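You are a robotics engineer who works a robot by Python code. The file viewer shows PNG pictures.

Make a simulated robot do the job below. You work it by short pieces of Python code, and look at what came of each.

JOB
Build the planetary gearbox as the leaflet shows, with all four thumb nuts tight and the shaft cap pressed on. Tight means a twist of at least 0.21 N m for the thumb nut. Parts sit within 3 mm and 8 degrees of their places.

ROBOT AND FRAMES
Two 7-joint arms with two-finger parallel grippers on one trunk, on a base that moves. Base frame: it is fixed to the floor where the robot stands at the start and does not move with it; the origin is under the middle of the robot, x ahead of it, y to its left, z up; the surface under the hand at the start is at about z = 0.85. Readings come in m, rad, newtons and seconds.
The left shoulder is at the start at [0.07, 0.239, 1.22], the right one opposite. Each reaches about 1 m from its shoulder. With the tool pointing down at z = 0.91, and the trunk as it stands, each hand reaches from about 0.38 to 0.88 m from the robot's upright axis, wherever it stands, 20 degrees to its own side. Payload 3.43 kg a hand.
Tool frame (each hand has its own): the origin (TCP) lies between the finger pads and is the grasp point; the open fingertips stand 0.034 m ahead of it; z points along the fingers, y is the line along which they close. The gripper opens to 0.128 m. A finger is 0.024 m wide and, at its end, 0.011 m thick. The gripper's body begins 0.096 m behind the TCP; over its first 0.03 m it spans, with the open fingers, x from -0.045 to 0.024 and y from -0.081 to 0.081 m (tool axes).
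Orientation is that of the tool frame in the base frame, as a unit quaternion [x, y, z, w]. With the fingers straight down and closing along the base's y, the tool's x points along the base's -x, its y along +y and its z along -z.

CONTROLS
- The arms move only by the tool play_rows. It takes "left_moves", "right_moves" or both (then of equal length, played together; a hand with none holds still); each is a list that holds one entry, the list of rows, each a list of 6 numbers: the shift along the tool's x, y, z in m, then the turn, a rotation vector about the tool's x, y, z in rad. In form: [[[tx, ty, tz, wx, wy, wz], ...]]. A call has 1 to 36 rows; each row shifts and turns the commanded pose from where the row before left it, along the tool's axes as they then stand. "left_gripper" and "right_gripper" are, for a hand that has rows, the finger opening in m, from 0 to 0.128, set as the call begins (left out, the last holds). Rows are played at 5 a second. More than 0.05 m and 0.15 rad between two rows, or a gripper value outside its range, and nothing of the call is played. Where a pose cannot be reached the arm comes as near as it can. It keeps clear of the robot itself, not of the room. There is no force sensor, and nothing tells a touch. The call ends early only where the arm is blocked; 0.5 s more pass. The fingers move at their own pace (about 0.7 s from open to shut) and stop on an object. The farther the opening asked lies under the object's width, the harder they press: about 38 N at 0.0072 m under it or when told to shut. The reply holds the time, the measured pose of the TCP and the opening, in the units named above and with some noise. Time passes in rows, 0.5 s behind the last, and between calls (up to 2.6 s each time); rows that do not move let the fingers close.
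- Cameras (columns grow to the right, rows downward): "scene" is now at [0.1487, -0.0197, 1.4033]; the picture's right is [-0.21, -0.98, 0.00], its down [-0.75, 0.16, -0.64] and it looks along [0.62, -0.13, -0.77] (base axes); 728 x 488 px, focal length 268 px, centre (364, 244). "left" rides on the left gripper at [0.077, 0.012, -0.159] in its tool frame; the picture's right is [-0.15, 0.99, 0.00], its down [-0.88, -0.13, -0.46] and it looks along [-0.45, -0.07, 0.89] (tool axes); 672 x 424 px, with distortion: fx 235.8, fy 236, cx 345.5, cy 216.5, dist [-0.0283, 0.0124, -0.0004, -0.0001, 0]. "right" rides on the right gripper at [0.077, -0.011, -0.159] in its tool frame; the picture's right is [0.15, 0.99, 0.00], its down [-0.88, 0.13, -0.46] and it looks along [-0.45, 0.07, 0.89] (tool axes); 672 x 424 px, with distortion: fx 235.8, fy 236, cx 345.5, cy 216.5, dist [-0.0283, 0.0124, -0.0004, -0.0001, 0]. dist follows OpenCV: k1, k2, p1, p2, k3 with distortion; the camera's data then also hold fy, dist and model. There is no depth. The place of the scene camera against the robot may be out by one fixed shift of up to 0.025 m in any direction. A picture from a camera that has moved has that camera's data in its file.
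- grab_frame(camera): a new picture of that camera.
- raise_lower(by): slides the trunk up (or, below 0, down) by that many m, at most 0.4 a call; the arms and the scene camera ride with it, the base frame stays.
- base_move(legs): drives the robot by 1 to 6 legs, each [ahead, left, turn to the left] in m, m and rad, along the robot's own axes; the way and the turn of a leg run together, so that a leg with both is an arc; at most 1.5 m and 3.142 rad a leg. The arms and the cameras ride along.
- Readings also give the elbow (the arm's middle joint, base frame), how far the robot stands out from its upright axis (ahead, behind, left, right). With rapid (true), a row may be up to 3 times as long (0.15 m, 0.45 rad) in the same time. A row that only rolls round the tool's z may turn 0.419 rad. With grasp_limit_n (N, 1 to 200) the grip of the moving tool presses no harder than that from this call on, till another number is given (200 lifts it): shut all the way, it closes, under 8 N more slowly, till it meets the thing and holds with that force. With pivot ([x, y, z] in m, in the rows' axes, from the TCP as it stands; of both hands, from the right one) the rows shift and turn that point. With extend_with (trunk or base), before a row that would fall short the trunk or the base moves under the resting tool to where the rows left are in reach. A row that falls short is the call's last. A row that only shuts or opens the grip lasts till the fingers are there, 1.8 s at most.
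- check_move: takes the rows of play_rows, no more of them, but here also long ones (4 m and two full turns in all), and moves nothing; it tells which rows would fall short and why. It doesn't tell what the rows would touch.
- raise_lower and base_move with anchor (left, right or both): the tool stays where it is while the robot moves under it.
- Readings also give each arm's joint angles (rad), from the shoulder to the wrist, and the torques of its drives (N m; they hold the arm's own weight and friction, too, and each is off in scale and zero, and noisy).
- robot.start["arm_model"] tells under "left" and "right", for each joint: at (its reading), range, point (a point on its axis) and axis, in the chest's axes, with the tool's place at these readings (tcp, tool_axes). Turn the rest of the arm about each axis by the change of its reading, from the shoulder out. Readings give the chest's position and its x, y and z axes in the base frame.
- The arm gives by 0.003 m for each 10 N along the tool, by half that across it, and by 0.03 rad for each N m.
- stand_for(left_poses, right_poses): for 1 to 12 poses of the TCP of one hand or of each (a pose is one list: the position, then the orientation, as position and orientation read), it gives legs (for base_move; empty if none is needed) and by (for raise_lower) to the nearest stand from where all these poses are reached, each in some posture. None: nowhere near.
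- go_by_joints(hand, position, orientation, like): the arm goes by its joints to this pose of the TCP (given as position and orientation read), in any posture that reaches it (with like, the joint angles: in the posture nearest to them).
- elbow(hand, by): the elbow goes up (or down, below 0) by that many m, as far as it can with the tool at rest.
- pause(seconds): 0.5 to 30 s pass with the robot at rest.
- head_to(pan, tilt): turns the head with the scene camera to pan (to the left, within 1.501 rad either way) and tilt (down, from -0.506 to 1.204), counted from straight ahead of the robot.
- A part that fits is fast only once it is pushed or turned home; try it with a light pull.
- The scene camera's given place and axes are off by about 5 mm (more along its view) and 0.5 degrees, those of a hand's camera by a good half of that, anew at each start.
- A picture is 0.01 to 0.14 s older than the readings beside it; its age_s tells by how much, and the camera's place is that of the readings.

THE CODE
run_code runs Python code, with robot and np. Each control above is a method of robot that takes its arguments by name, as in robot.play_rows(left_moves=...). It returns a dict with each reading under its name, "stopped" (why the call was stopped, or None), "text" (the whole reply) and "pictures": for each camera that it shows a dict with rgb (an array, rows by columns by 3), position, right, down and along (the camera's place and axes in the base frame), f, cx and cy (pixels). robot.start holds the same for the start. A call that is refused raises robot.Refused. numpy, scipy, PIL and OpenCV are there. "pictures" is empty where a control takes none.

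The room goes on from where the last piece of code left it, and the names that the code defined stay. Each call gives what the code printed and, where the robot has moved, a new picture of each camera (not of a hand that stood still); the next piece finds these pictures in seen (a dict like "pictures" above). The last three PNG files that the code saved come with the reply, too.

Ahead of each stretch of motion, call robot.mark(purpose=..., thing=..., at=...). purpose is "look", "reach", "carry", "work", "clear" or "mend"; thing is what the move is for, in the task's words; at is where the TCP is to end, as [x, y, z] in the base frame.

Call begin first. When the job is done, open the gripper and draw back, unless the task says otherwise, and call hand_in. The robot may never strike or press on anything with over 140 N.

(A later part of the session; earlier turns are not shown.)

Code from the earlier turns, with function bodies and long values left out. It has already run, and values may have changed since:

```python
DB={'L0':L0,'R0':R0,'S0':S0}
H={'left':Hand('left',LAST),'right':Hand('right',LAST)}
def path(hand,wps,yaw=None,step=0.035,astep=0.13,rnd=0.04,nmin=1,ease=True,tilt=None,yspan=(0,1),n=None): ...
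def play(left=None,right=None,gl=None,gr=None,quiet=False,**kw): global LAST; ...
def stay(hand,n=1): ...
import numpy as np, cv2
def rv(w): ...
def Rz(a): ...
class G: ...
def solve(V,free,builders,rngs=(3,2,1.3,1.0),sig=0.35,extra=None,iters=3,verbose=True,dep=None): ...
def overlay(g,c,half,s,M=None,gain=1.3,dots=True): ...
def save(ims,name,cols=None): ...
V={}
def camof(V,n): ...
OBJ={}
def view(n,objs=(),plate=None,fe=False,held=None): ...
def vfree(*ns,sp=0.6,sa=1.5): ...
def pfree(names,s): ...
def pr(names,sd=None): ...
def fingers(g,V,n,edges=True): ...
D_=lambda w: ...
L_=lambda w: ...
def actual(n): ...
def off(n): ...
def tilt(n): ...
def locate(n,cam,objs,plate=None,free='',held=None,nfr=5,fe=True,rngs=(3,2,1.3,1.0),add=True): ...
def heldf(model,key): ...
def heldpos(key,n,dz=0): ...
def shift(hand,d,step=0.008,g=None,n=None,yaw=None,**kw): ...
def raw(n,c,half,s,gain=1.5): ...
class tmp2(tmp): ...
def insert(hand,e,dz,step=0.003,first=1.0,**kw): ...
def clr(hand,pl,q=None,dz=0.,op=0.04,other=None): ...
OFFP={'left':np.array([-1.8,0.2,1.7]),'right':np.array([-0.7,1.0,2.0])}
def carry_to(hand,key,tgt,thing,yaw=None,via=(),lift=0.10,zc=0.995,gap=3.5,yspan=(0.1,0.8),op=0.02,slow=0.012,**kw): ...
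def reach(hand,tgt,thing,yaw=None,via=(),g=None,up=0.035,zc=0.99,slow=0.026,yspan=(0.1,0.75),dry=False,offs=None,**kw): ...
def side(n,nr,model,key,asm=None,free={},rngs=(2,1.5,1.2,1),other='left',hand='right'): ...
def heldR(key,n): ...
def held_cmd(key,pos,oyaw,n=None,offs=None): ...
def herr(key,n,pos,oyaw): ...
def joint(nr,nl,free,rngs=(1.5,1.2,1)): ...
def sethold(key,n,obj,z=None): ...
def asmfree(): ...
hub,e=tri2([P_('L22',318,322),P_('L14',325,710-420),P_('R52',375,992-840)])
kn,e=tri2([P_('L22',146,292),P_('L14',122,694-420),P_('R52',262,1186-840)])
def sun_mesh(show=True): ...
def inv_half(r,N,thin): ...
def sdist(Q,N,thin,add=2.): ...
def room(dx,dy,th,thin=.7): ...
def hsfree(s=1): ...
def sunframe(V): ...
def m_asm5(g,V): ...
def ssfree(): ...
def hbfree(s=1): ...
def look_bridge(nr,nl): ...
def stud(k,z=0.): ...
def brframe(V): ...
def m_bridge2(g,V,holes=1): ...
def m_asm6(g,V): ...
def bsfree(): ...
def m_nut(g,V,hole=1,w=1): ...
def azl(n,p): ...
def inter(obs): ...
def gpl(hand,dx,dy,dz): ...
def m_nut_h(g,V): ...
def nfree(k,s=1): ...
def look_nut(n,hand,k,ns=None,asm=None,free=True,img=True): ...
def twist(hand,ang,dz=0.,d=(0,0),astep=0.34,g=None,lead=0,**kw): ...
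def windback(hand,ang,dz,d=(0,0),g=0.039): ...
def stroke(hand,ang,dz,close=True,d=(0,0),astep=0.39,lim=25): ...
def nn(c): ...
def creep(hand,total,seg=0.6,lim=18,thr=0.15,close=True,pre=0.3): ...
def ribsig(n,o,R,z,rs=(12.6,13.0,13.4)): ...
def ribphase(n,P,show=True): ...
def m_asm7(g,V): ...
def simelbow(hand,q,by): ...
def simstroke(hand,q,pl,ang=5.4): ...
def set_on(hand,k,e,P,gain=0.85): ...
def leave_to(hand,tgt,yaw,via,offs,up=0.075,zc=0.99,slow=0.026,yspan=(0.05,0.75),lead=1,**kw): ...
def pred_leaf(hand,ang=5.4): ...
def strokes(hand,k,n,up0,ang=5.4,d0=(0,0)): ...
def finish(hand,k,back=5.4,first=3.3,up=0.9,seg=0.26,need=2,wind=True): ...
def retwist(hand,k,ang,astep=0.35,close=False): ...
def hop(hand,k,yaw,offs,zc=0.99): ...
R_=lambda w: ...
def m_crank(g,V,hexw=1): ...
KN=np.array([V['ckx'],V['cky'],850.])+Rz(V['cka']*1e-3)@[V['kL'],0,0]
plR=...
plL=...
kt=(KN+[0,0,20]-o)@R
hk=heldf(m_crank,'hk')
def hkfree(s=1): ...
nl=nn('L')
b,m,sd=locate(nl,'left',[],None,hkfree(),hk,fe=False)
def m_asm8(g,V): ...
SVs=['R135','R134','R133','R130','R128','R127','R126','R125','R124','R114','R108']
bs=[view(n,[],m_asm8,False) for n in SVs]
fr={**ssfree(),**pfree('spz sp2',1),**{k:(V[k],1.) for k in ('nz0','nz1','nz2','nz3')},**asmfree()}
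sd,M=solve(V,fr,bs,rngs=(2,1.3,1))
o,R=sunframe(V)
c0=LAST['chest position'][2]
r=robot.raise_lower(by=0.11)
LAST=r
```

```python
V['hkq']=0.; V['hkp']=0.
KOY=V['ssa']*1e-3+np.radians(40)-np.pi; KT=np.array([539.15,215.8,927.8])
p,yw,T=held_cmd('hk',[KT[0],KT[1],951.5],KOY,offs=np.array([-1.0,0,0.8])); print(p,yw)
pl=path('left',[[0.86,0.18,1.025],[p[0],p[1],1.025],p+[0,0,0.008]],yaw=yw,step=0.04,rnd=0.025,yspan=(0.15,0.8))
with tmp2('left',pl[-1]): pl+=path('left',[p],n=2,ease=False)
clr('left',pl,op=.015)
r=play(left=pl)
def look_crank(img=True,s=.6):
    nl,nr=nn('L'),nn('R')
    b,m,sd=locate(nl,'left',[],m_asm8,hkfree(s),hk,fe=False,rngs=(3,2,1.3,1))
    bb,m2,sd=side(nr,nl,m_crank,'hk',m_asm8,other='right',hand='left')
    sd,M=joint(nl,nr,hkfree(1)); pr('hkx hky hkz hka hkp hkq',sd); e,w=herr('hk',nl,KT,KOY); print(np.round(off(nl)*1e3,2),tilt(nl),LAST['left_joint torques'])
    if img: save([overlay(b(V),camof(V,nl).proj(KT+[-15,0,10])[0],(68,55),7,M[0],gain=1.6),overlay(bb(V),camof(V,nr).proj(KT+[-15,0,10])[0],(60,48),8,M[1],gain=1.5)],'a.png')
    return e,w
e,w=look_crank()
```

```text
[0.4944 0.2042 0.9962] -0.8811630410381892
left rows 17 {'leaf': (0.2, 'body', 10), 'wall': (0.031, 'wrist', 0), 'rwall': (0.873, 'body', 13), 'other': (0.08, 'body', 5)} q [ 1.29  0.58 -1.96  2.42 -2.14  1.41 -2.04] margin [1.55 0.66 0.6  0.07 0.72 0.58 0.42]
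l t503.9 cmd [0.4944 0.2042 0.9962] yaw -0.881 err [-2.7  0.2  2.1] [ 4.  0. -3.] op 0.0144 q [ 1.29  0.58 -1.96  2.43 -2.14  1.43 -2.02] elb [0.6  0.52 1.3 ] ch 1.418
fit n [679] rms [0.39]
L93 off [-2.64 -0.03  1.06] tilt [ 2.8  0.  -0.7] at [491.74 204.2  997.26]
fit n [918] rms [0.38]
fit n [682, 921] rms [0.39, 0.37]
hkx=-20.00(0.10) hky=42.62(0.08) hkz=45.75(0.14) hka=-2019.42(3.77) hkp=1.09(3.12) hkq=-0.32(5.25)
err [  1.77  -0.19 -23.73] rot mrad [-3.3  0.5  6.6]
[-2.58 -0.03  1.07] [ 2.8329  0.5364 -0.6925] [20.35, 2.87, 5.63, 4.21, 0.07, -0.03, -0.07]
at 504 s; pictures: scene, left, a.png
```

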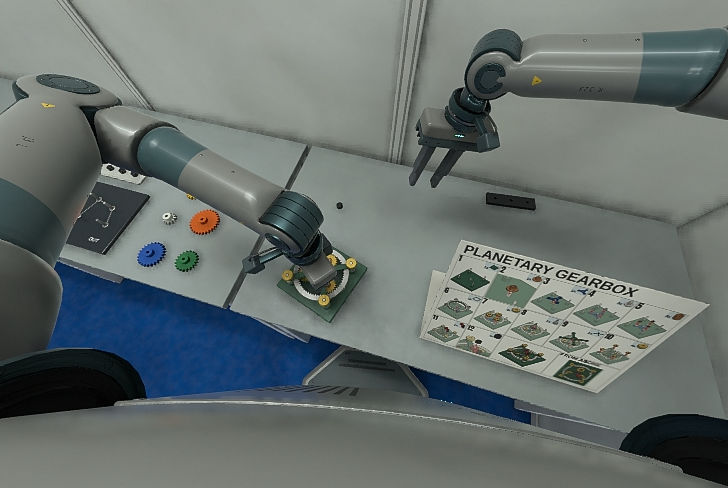

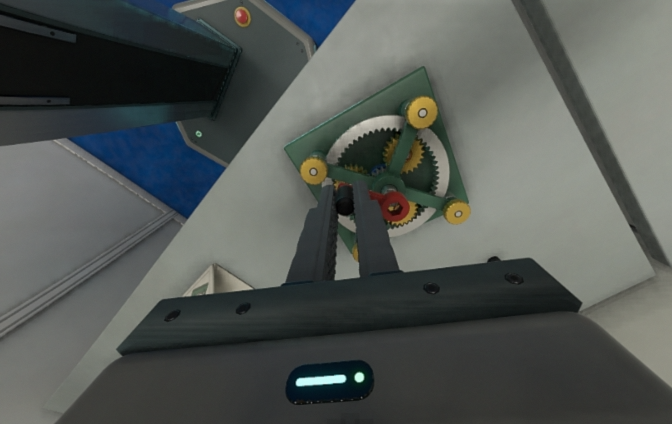

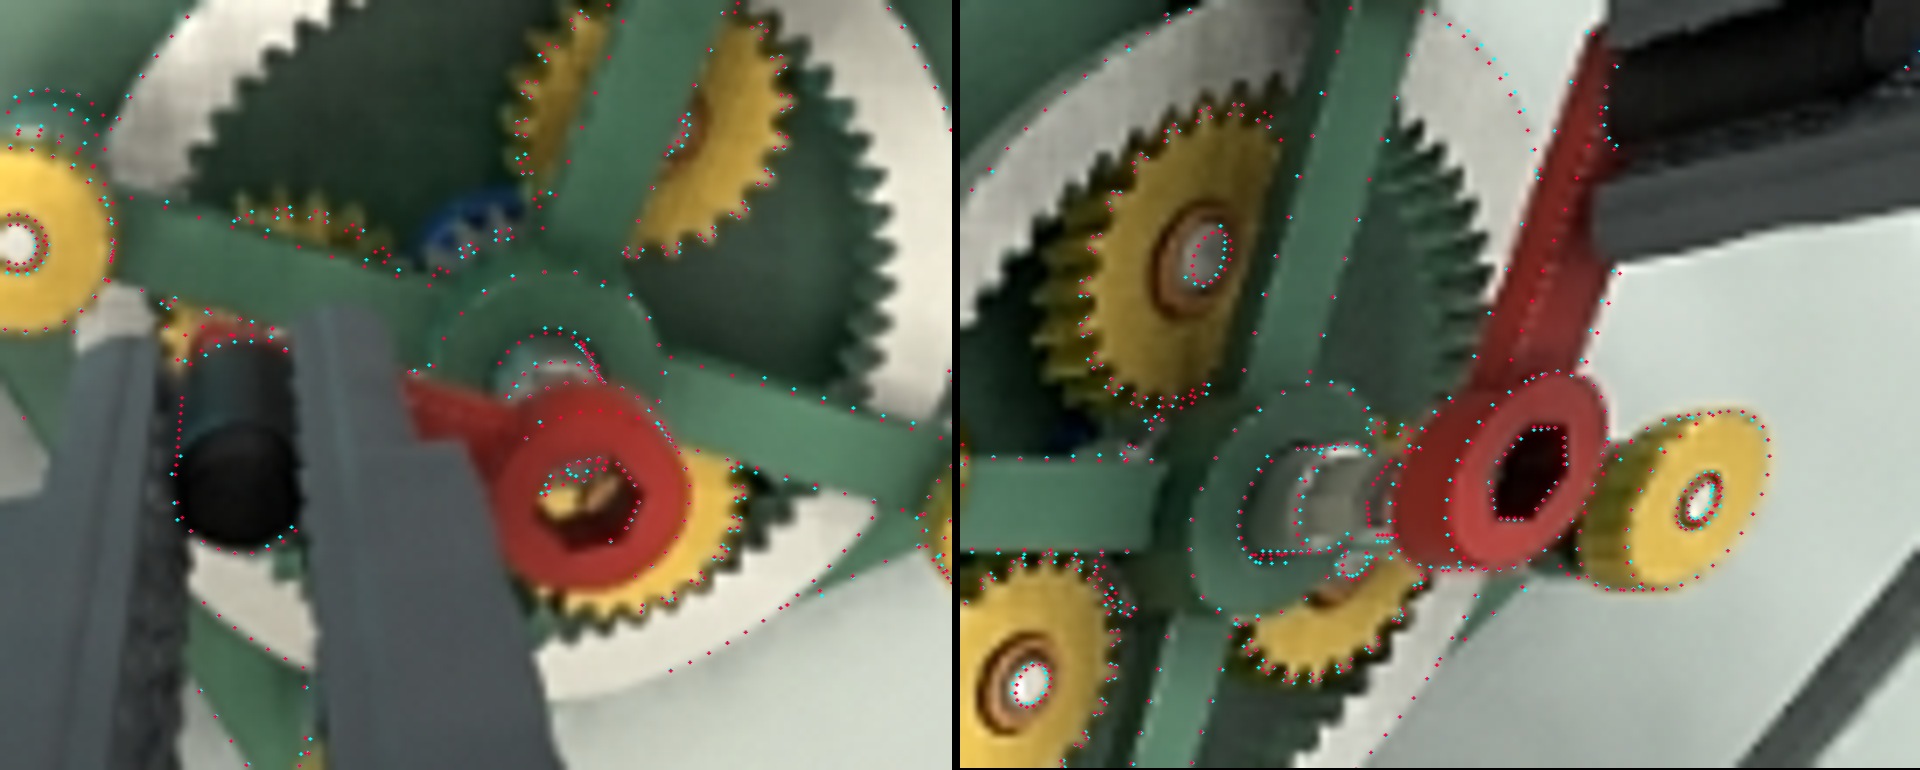

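```python
r=insert('left',[1.25,-0.15],7.5,step=0.003,first=1.5)
e,w=look_crank()
```

```text
l t505.1 cmd [0.4956 0.2041 0.9887] yaw -0.881 err [-1.2 -0.2  1.3] [ 4.  0. -3.] op 0.0144 q [ 1.28  0.57 -1.96  2.42 -2.16  1.42 -2.03] elb [0.6  0.52 1.3 ] ch 1.418
fit n [675] rms [0.39]
L94 off [-1.68 -0.67  1.18] tilt [ 2.1 -0.5 -0.4] at [493.95 203.41 989.88]
fit n [914] rms [0.37]
fit n [675, 915] rms [0.39, 0.37]
hkx=-20.02(0.10) hky=42.56(0.07) hkz=45.70(0.14) hka=-2019.29(3.74) hkp=0.41(3.13) hkq=-3.05(5.28)
err [ -0.41   0.69 -16.42] rot mrad [-0.2  2.6  6.2]
[-1.66 -0.69  1.17] [ 2.2606 -0.3206 -0.3708] [19.09, 1.91, 5.47, 4.49, -0.06, 0.01, -0.08]
at 505 s; pictures: scene, left, a.png
```

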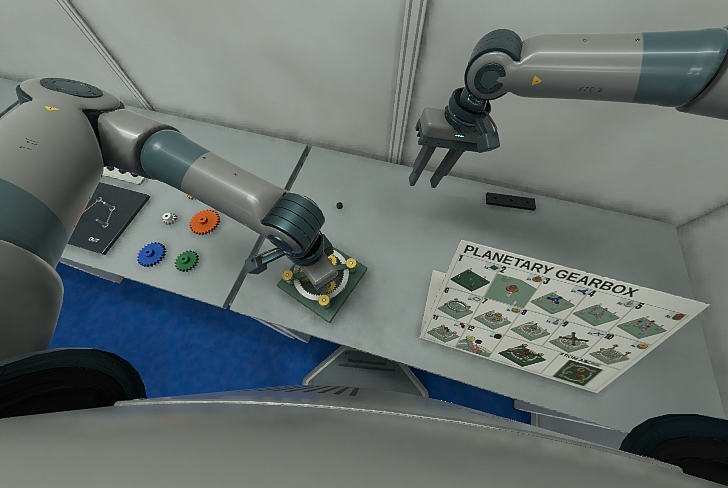

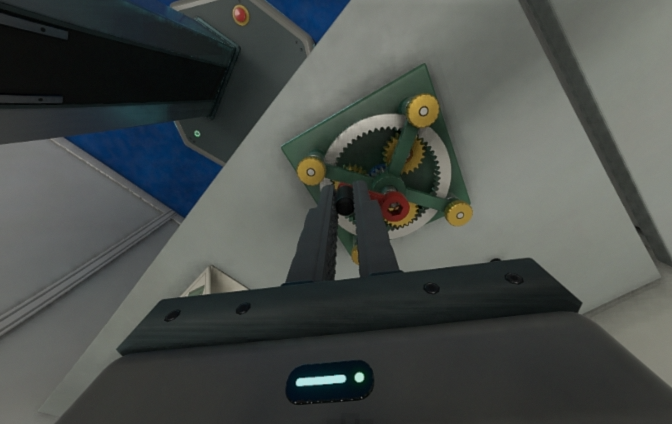

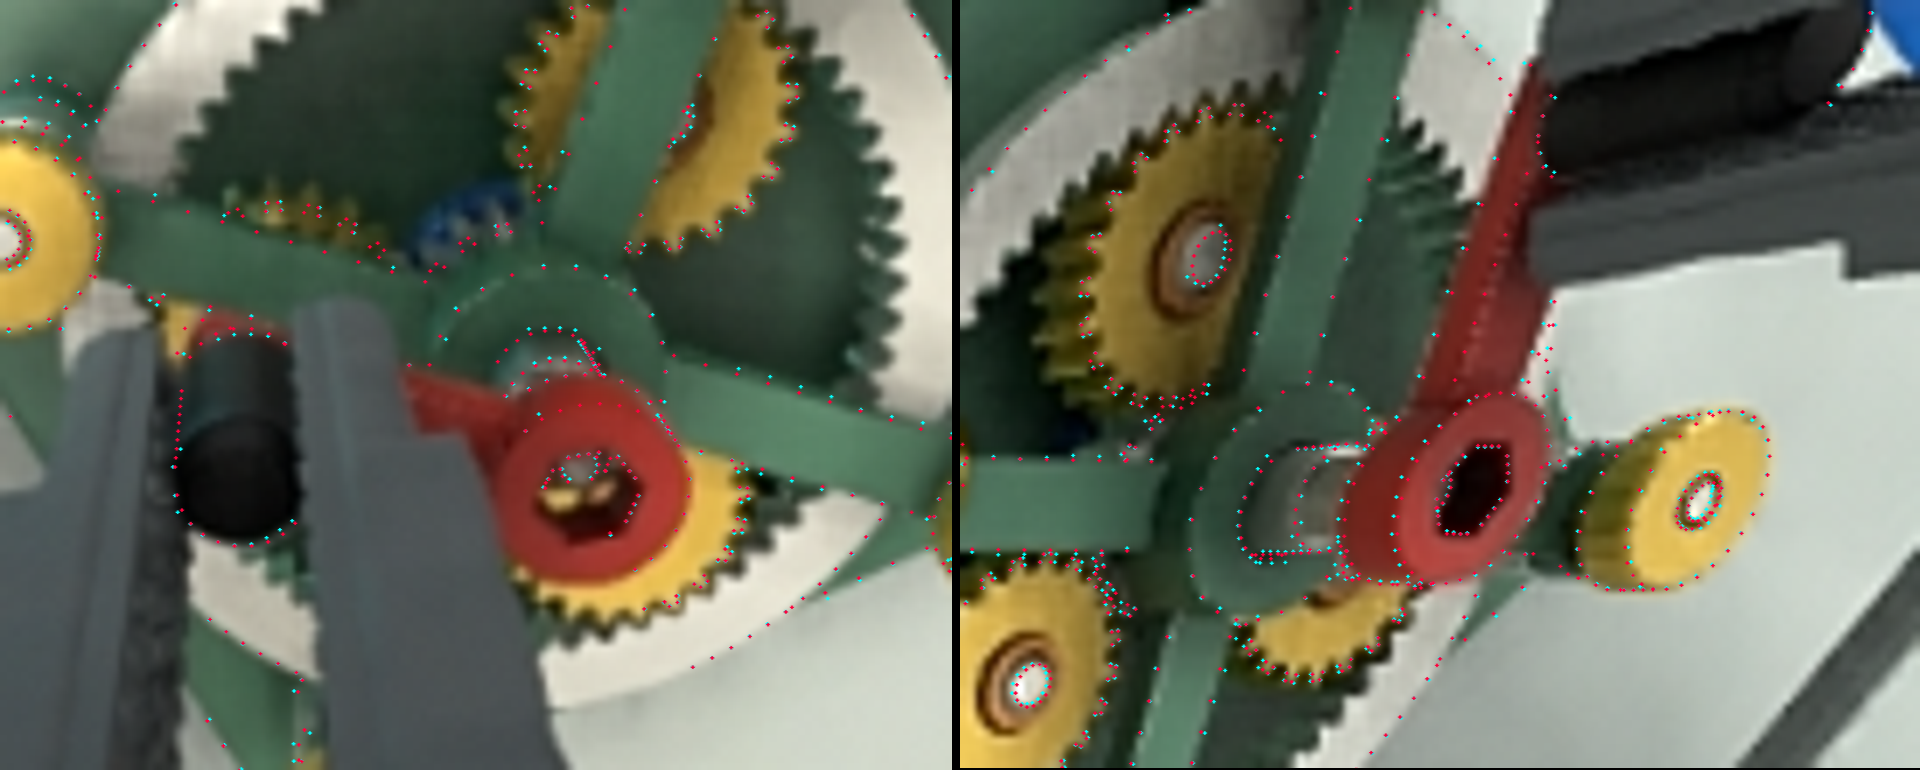

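```python
r=insert('left',[-0.15,0.4],7.5,step=0.0025,first=1.0)
e,w=look_crank()
```

```text
l t506.4 cmd [0.4955 0.2045 0.9812] yaw -0.881 err [-2.2 -1.5  0.8] [ 4.  0. -3.] op 0.0144 q [ 1.26  0.57 -1.97  2.4  -2.17  1.41 -2.04] elb [0.6  0.52 1.29] ch 1.418
fit n [649] rms [0.38]
L95 off [-1.68 -0.88  0.97] tilt [ 2.7 -0.6 -0.2] at [493.81 203.6  982.17]
fit n [902] rms [0.36]
fit n [649, 899] rms [0.38, 0.36]
hkx=-20.15(0.10) hky=42.55(0.07) hkz=45.65(0.14) hka=-2020.05(3.77) hkp=1.06(3.13) hkq=-7.06(5.33)
err [-0.34  0.56 -8.76] rot mrad [1.9 5.7 6.8]
[-1.66 -0.89  0.96] [ 2.8161 -0.4054 -0.1946] [18.83, 2.38, 5.12, 4.42, -0.17, -0.05, -0.06]
at 506 s; pictures: scene, left, a.png
```

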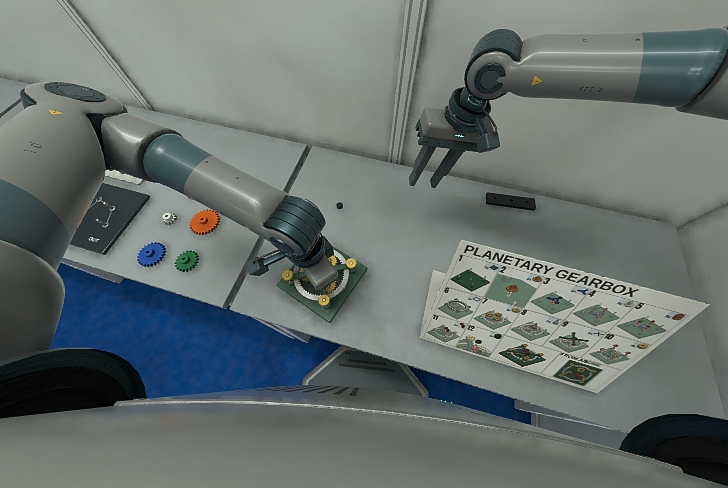

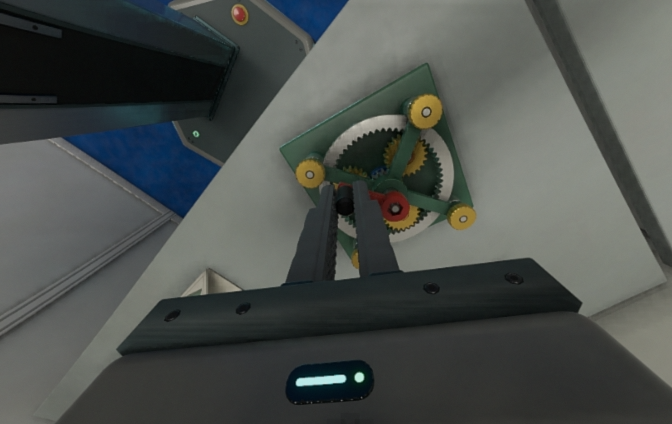

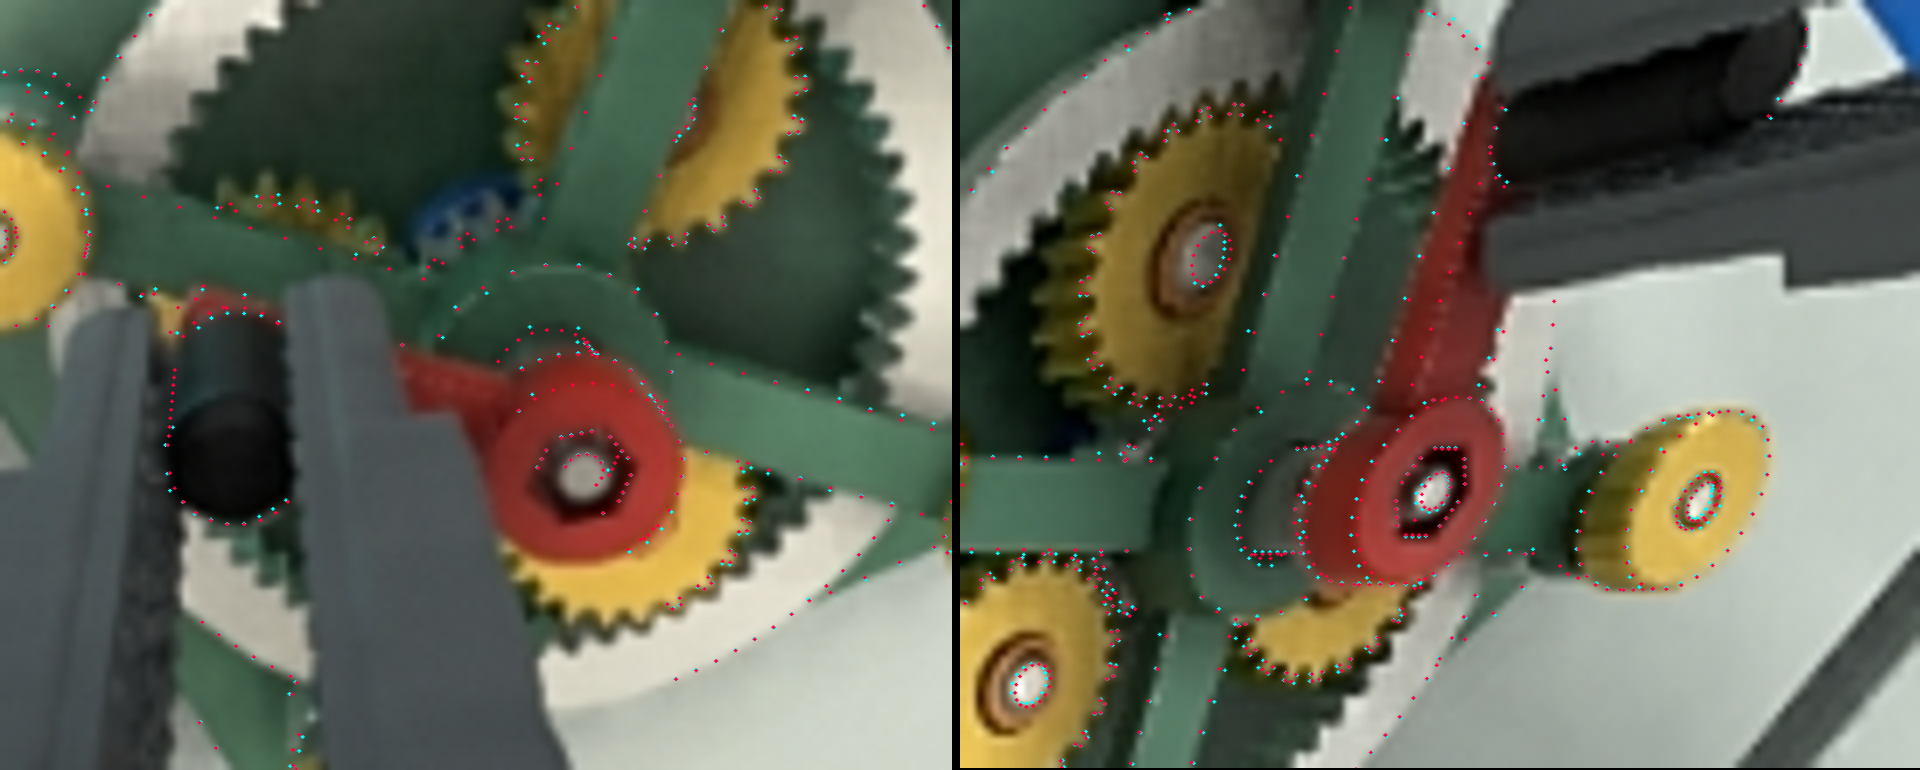

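```python
r=shift('left',[0,0.15,-8.5],step=0.003)
e,w=look_crank()
```

```text
l t507.5 cmd [0.4955 0.2046 0.9727] yaw -0.881 err [-1.4  1.   1.7] [ 5. -3. -3.] op 0.0144 q [ 1.25  0.57 -1.98  2.39 -2.19  1.4  -2.04] elb [0.6  0.51 1.29] ch 1.419
fit n [629] rms [0.38]
L96 off [-1.54 -0.89  1.41] tilt [ 2.  -2.3  0.3] at [493.94 203.74 974.12]
fit n [870] rms [0.36]
fit n [630, 869] rms [0.38, 0.35]
hkx=-19.96(0.11) hky=42.56(0.08) hkz=45.76(0.15) hka=-2016.97(3.92) hkp=-0.04(3.19) hkq=-6.35(5.42)
err [-0.43  0.29 -0.68] rot mrad [2.7 6.2 3.2]
[-1.53 -0.9   1.41] [ 2.1633 -2.1578  0.3162] [18.58, 1.7, 5.31, 4.4, -0.31, 0.01, 0.0]
at 508 s; pictures: scene, left, a.png
```

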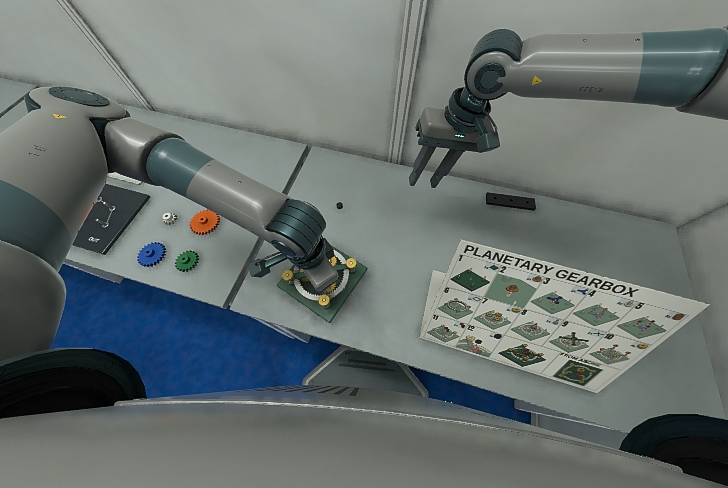

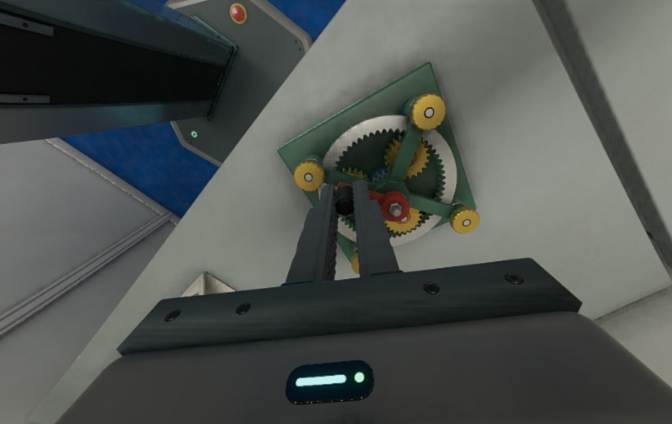

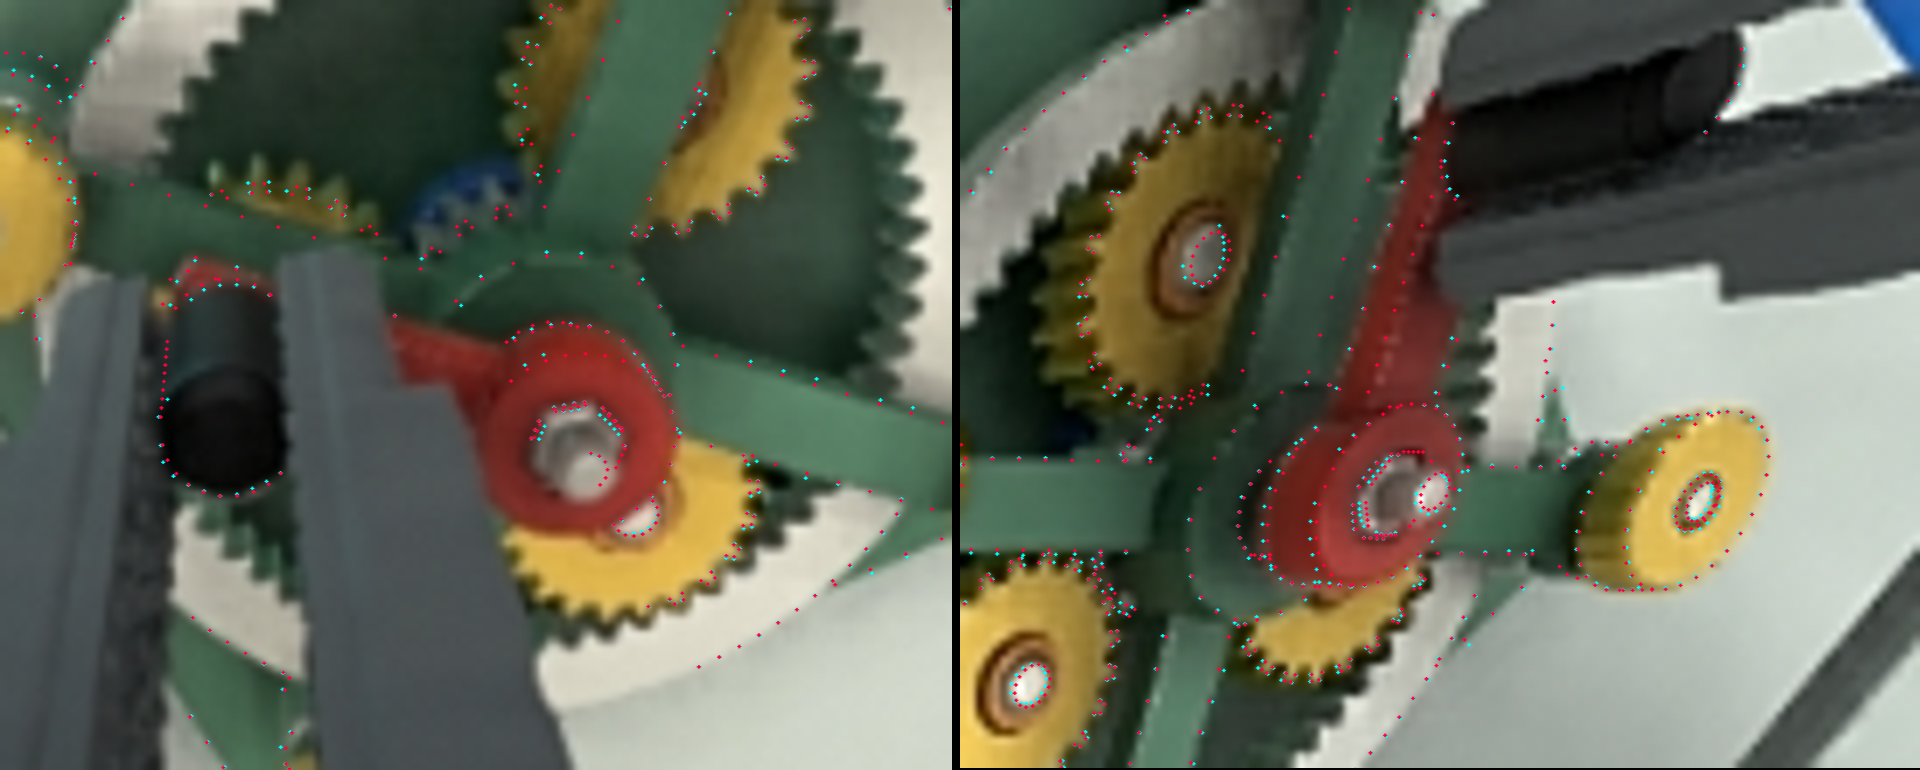

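```python
r=shift('left',[0,0,-1.2],step=0.003)
e,w=look_crank(img=False)
X=np.array([V['capx'],V['capy'],856.]); cand=[]
for n in DB:
    if n[0]=='S' or n+'x' not in V: continue
    c=camof(V,n); u=c.proj(X)[0]; d=c.o-X
    if 20<u[0]<650 and 20<u[1]<400 and ((X-c.o)@c.R)[2]>0 and DB[n]['mask'][int(u[1]),int(u[0])]:
        g=G(c); fingers(g,V,n,False)
        if g.visible(X[None])[0]: cand.append((round(float(np.linalg.norm(c.proj(X+[0,5,0])-c.proj(X-[0,5,0]))+np.linalg.norm(c.proj(X+[5,0,0])-c.proj(X-[5,0,0])))/20,2),n,u,round(np.degrees(np.arctan2(d[2],np.hypot(*d[:2]))))))
cand.sort(key=lambda t:-t[0]); seen_=set(); sel=[]
for c in cand:
    key=(round(c[2][0]/20),round(c[2][1]/20))
    if key not in seen_: seen_.add(key); sel.append(c)
print([(c[0],c[1],c[3]) for c in sel[:12]])
save([raw(c[1],c[2],(22,20),9,gain=2.6) for c in sel[:12]],'a.png',4)
```

```text
l t507.8 cmd [0.4955 0.2046 0.9715] yaw -0.881 err [-1.5  1.   2.8] [ 5. -3. -3.] op 0.0144 q [ 1.25  0.57 -1.98  2.39 -2.2   1.41 -2.04] elb [0.6  0.51 1.29] ch 1.419
fit n [630] rms [0.39]
L97 off [-1.7  -0.95  2.53] tilt [ 3.  -3.7  0.3] at [493.78 203.68 974.04]
fit n [875] rms [0.36]
fit n [631, 876] rms [0.39, 0.36]
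hkx=-20.02(0.11) hky=42.58(0.08) hkz=45.80(0.15) hka=-2016.43(3.93) hkp=0.18(3.24) hkq=-6.28(5.44)
err [-0.38  0.33 -0.64] rot mrad [1.5 7.8 2.7]
[-1.7  -0.97  2.53] [ 3.1761 -3.6952  0.2977] [18.27, 1.81, 4.83, 3.86, -0.39, 0.02, -0.01]
[(1.51, 'R104', 45), (1.48, 'R38', 61), (1.47, 'L16', 87), (1.41, 'R124', 52), (1.4, 'R112', 44), (1.38, 'R89', 42), (1.36, 'R102', 47), (1.29, 'R132', 64), (1.28, 'L4', 60), (1.17, 'L15', 86), (1.08, 'R111', 42), (1.07, 'L6', 48)]
at 508 s; pictures: scene, a.png
```

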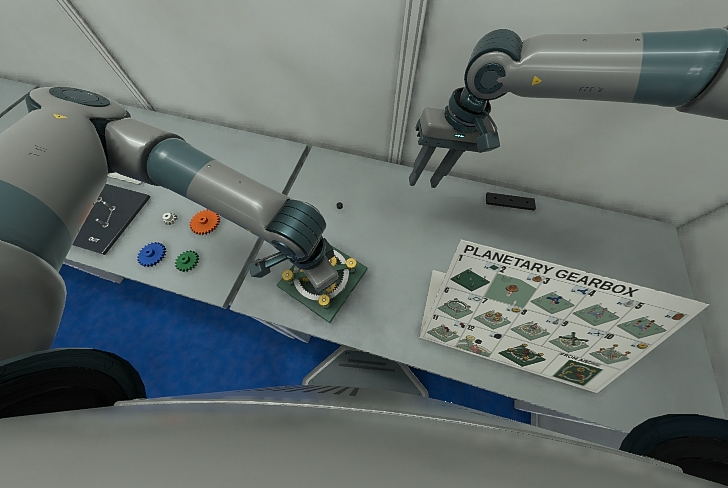

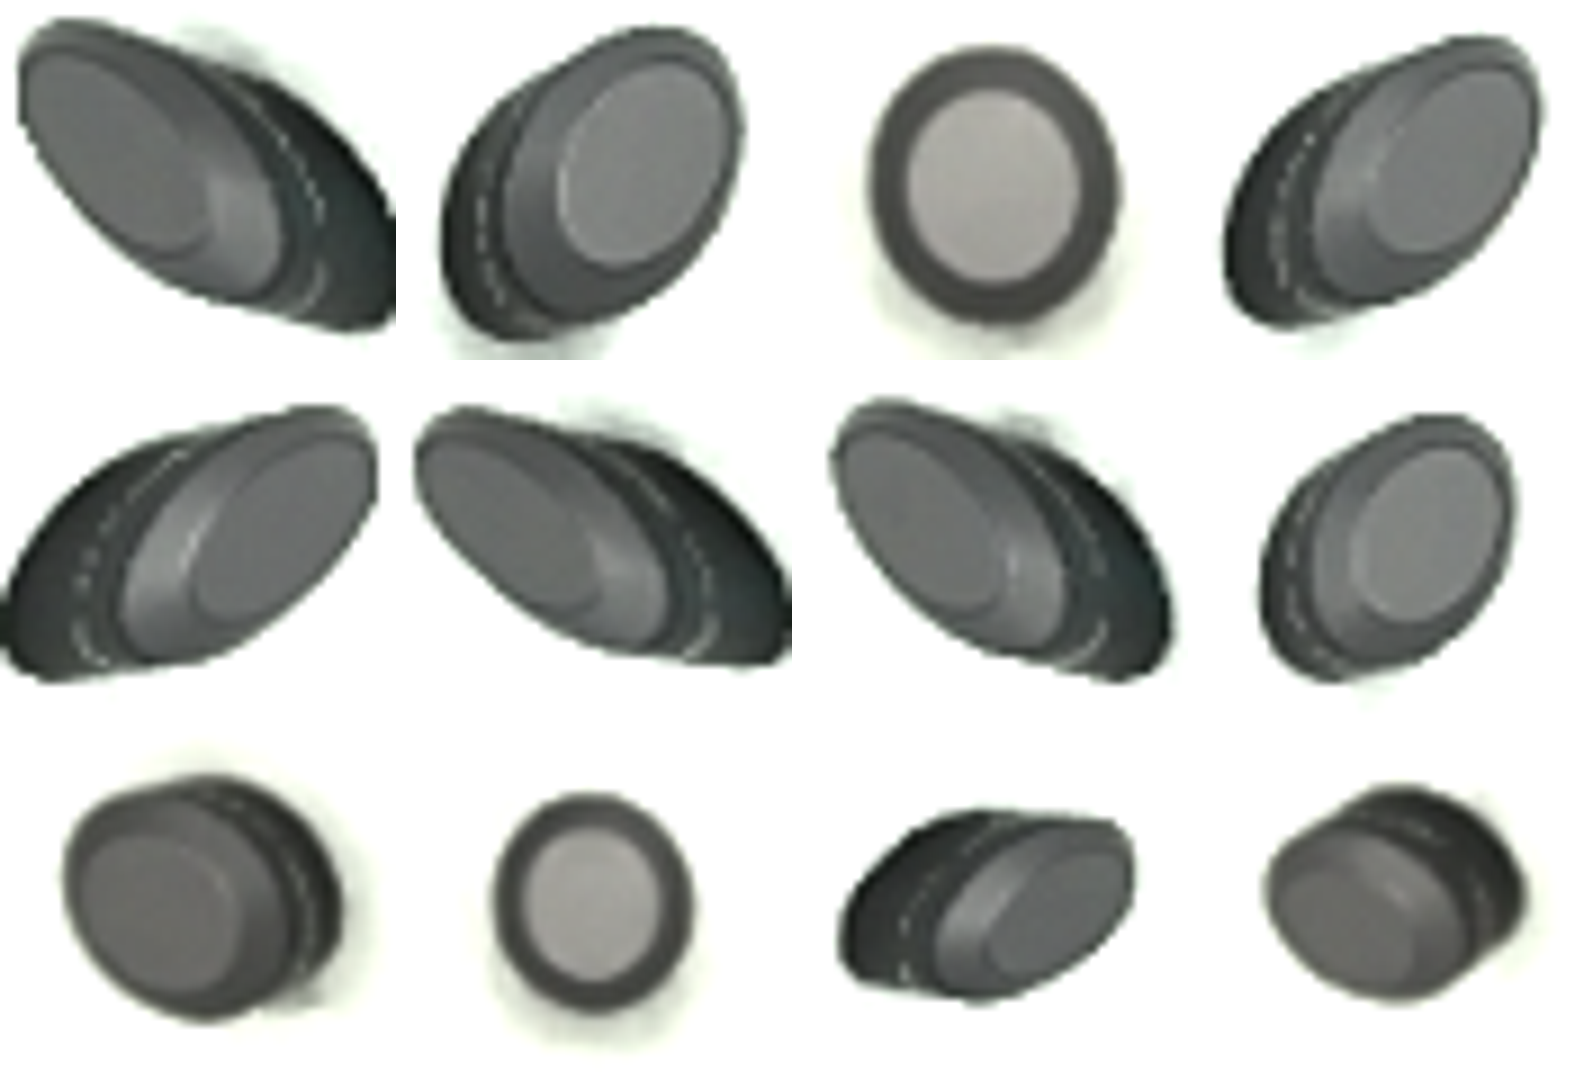

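```python
V['capC']=9.6
def m_cap(g,V,w=1):
    g.cyl(0,0,V['capR'],0,V['capC'],top=0,bot=D_(w),sil=D_(w)); c=(g.cam.o-g.o)@g.R; az=np.arctan2(c[1],c[0])
    g.circ(0,0,V['capC'],V['capR'],14,D_(w),a0=az+np.pi/2,a1=az+3*np.pi/2,nm='far'); g.cyl(0,0,V['capr'],0,V['capH'],top=L_(.5*w),bot=0,sil=0)
OBJ['cap']=m_cap; sv=sel[:12]
fr={**pfree('capx capy capR capH capC capr',1)}
sd,M=solve(V,fr,[view(c[1],['cap']) for c in sv],rngs=(2,1.3,1)); pr(list(fr),sd)
pl=leave_to('left',[V['capx'],V['capy'],888.0],0.2,[],np.array([-1.5,-1.2,1.0]),up=0.075,zc=1.0,yspan=(0.2,0.8),astep=0.14)
clr('left',pl,op=.036); print(np.round([p[0] for p in pl[:8]],3))
robot.mark(purpose='reach',thing='shaft cap',at=list(pl[-1][0]))
r=play(left=pl,gl=0.036)
nl=nn('L'); b,m,sd=locate(nl,'left',['cap'],m_asm7,{},None); sethold('hc',nl,'cap')
save([overlay(b(V),camof(V,nl).proj([V['capx'],V['capy'],856])[0],(60,45),8,m)],'a.png')
```

```text
fit n [52, 58, 43, 55, 53, 52, 55, 58, 57, 46, 53, 43] rms [0.33, 0.18, 0.27, 0.26, 0.51, 0.4, 0.34, 0.41, 0.33, 0.23, 0.45, 0.31]
capx=781.18(0.03) capy=190.34(0.02) capR=9.93(0.02) capH=12.66(0.08) capC=9.95(0.06) capr=6.53(0.03)
left rows 21 {'leaf': (0.199, 'body', 6), 'wall': (0.164, 'body', 20), 'rwall': (0.874, 'body', 0), 'other': (0.094, 'body', 10)} q [ 1.19  0.41 -1.76  1.36 -1.86  1.17 -1.85] margin [1.57 0.81 0.59 0.08 0.69 0.58 0.91]
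[[0.495 0.205 0.972]
 [0.495 0.205 0.977]
 [0.495 0.205 0.991]
 [0.496 0.205 1.013]
 [0.511 0.204 1.036]
 [0.541 0.203 1.039]
 [0.572 0.201 1.034]
 [0.602 0.2   1.029]]
l t512.8 cmd [0.7827 0.1915 0.887 ] yaw 0.200 err [-4.2 -1.5  0.6] [4. 2. 0.] op 0.0364 q [ 1.18  0.42 -1.75  1.4  -1.88  1.19 -1.82] elb [0.61 0.45 1.26] ch 1.417
fit n [122] rms [0.31]
L98 off [-3.41 -2.3   1.13] tilt [ 3.6  1.2 -0.1] at [779.27 189.24 888.13]
hc [-2.1025  0.5502 38.266 ] tilt in hand [-3.8 -0.4]
at 513 s; pictures: scene, left, a.png
```

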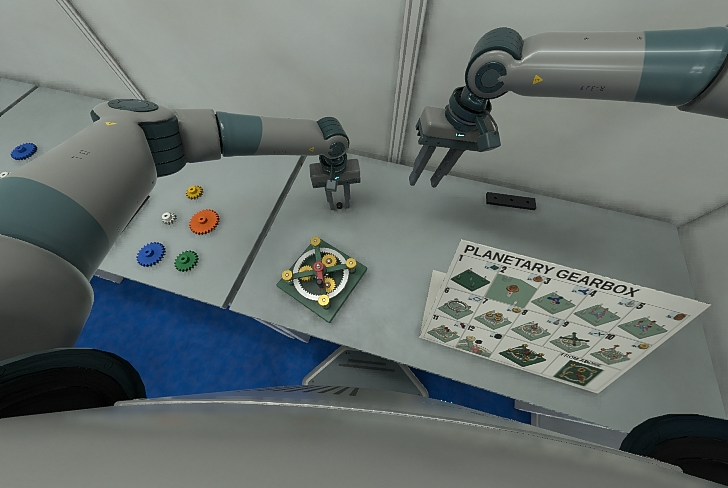

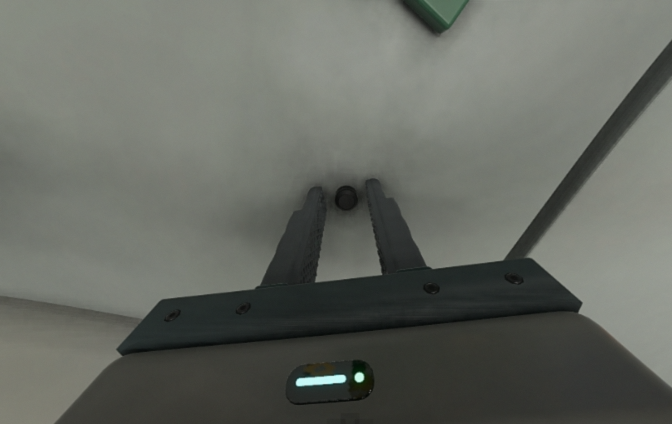

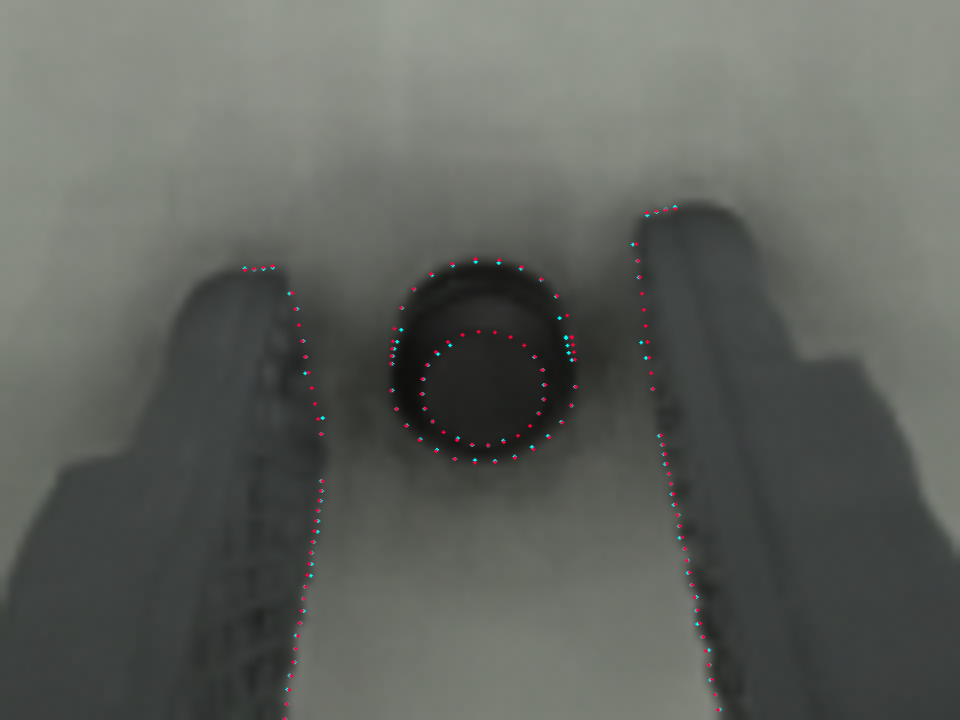

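```python
r=play(left=gpl('left',-1.7,.4,-.9),gl=0.,grasp_limit_n=200)
V['hcx']=-.3; V['hcy']=0.; V['hcz']=37.4; V['hcq']=0.; V['hcp']=0.; del OBJ['cap'],OBJ['ck']
hcp=heldf(m_cap,'hc')
nl=nn('L'); b,m,sd=locate(nl,'left',[],m_asm7,nfree('hc',.7),hcp,fe=False); pr('hcx hcy hcz',sd); print(heldpos('hc',nl))
V.update(ksx=KT[0],ksy=KT[1],ksz=928.5,ksa=KOY*1e3,ksp=0.,ksq=0.)
def ckframe(V): return [V['ksx'],V['ksy'],V['ksz']],rv([V['ksp']*1e-3,V['ksq']*1e-3,0])@Rz(V['ksa']*1e-3)
def m_asm9(g,V): m_asm8(g,V); g.frame(*ckframe(V),'ks:'); m_crank(g,V,hexw=0)
def ksfree(): return {'ksx':(KT[0],.3),'ksy':(KT[1],.3),'ksz':(928.5,1),'ksa':(V['ksa'],60),'ksp':(0,30),'ksq':(0,30)}
nr=nn('R'); b2,m2,sd=locate(nr,'right',[],m_asm9,ksfree(),None,fe=False); pr(list(ksfree()),sd)
save([overlay(b(V),camof(V,nl).proj([V['capx'],V['capy'],856])[0],(60,45),8,m),overlay(b2(V),camof(V,nr).proj(KT+[-15,0,10])[0],(60,48),8,m2)],'a.png')
```

```text
l t513.5 cmd [0.7843 0.1923 0.8861] yaw 0.200 err [-2.9 -1.4  0.3] [4. 2. 0.] op 0.0189 q [ 1.18  0.42 -1.75  1.39 -1.88  1.19 -1.83] elb [0.61 0.45 1.26] ch 1.417
fit n [38] rms [0.36]
L99 off [-2.86 -2.21  0.78] tilt [2.4 2.4 1.2] at [781.4  190.05 886.88]
hcx=-1.76(0.23) hcy=0.11(0.10) hcz=37.53(0.50)
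[783.0124 190.5998 849.3517]
fit n [931] rms [0.36]
R141 off [-0.34 -3.45  6.15] tilt [-6.4  3.2 -4.7] at [ 709.66  -33.45 1101.15]
ksx=539.27(0.15) ksy=215.68(0.26) ksz=929.16(0.32) ksa=-2874.28(10.16) ksp=26.61(10.03) ksq=-36.03(8.70)
at 514 s; pictures: scene, left, a.png
```

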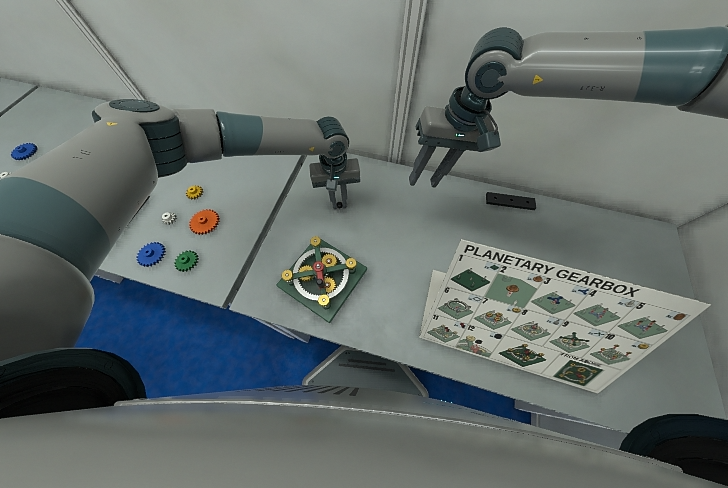

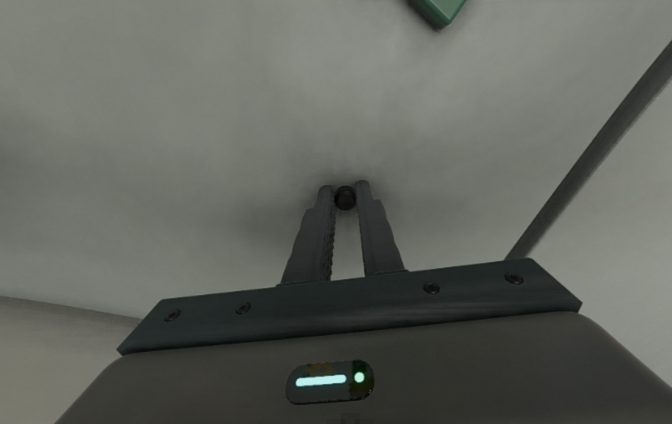

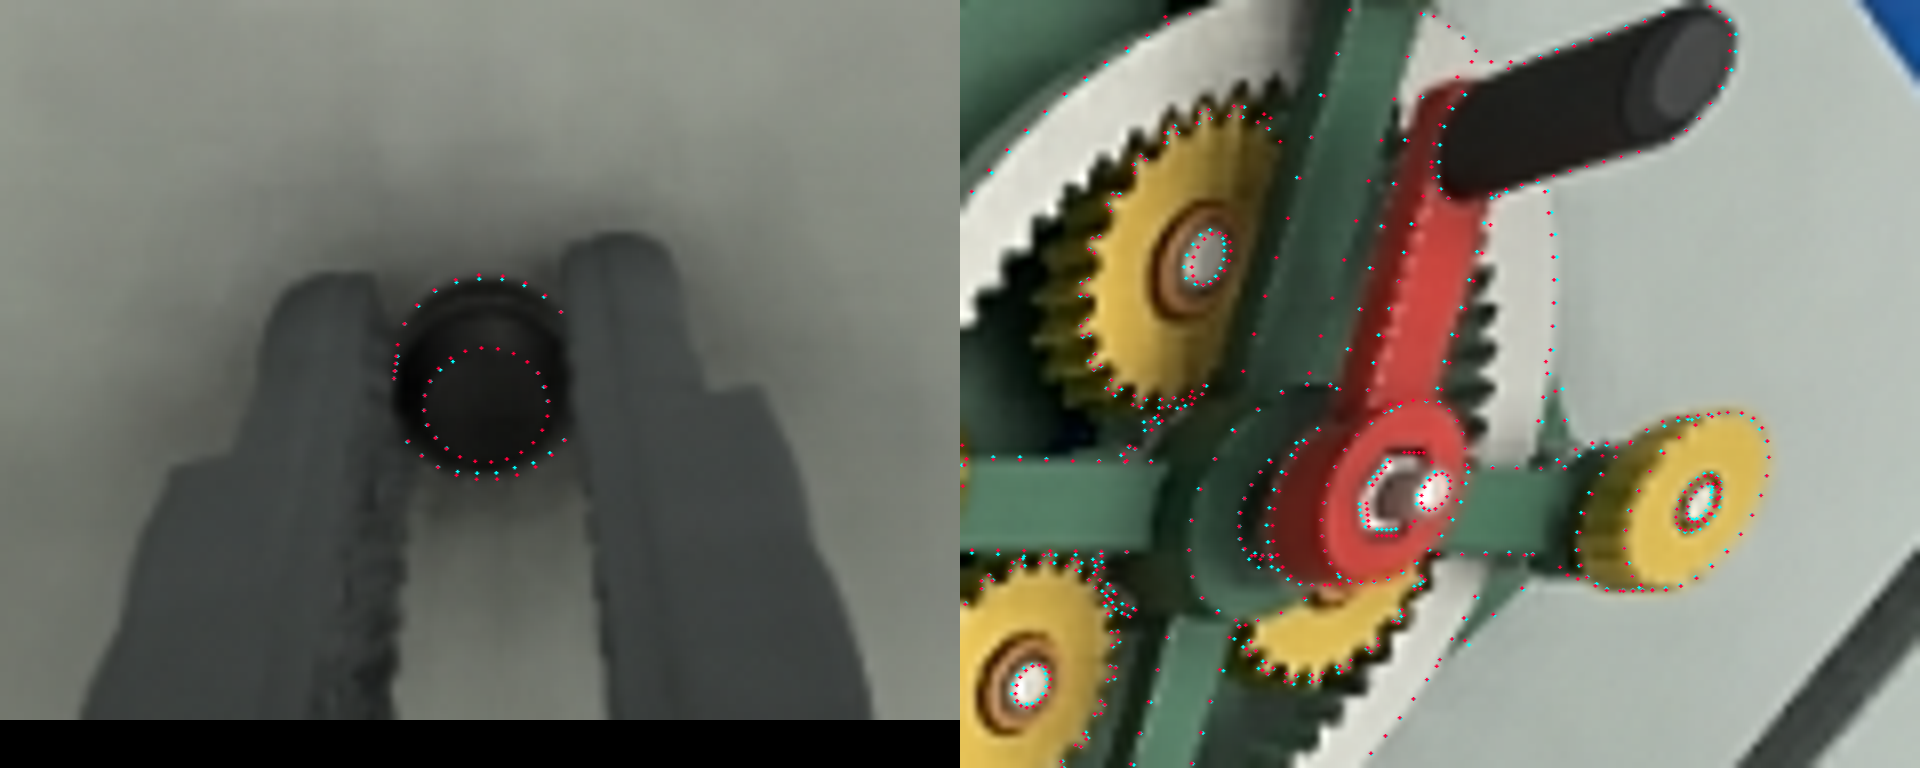

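```python
V['hcz']=37.2; V['hcx']=-1.6
OFFP['left']=np.array([-2.0,-0.6,1.0]); CT=np.array([539.1,215.8,940.3])
pl=carry_to('left','hc',[CT[0],CT[1],947.],'shaft cap',yaw=0.2,lift=0.125,zc=1.015,gap=4.,op=0.02,slow=0.01)
r=play(left=pl)
def hcfree(s=1): return {'hcx':(V['hcx'],s),'hcy':(0,.3),'hcz':(V['hcz'],s),'hcq':(V['hcq'],80),'hcp':(0,10)}
def look_cap(img=True,s=.7):
    nl,nr=nn('L'),nn('R')
    b,m,sd=locate(nl,'left',[],m_asm9,nfree('hc',.4),hcp,fe=False,rngs=(3,2,1.3,1))
    bb,m2,sd=side(nr,nl,m_cap,'hc',m_asm9,other='right',hand='left')
    sd,M=joint(nl,nr,hcfree(s)); pr('hcx hcy hcz hcp hcq',sd); P=heldpos('hc',nl); w=heldR('hc',nl)[:,2]; print('cap bottom',np.round(P,2),'err',np.round(CT-P,2),'axis',np.round(w[:2]*1e3),'off',np.round(off(nl)*1e3,2),np.round(tilt(nl),1),LAST['left_joint torques'])
    if img: save([overlay(b(V),camof(V,nl).proj(P+[0,0,5])[0],(40,32),12,M[0],gain=2.2),overlay(bb(V),camof(V,nr).proj(P+[0,0,0])[0],(32,26),15,M[1],gain=1.7)],'a.png')
    return CT-P,P
e,P=look_cap()
```

```text
left rows 14 {'leaf': (0.213, 'body', 13), 'wall': (0.162, 'body', 0), 'rwall': (0.903, 'body', 10), 'other': (0.095, 'body', 4)} q [ 1.22  0.66 -1.82  2.31 -2.1   1.43 -1.17] margin [1.62 0.84 0.75 0.16 0.77 0.54 1.17]
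l t516.8 cmd [0.5396 0.216  0.9872] yaw 0.200 err [-1.1  0.   1.6] [4. 2. 0.] op 0.0189 q [ 1.22  0.65 -1.83  2.32 -2.1   1.44 -1.15] elb [0.58 0.54 1.29] ch 1.420
fit n [672] rms [0.34]
L100 off [-2.14 -0.93  2.35] tilt [2.6 2.9 0.1] at [537.41 215.04 989.55]
fit n [746] rms [0.37]
fit n [670, 751] rms [0.33, 0.37]
hcx=-2.05(0.20) hcy=0.26(0.12) hcz=37.41(0.49) hcp=-1.34(9.41) hcq=-39.86(43.14)
cap bottom [539.26 215.8  952.14] err [ -0.16  -0.   -11.84] axis [-37.  -9.] off [-2.15 -0.93  2.35] [2.5 2.8 0.1] [19.47, 2.59, 6.12, 3.85, -0.08, -0.11, -0.09]
at 517 s; pictures: scene, left, a.png
```

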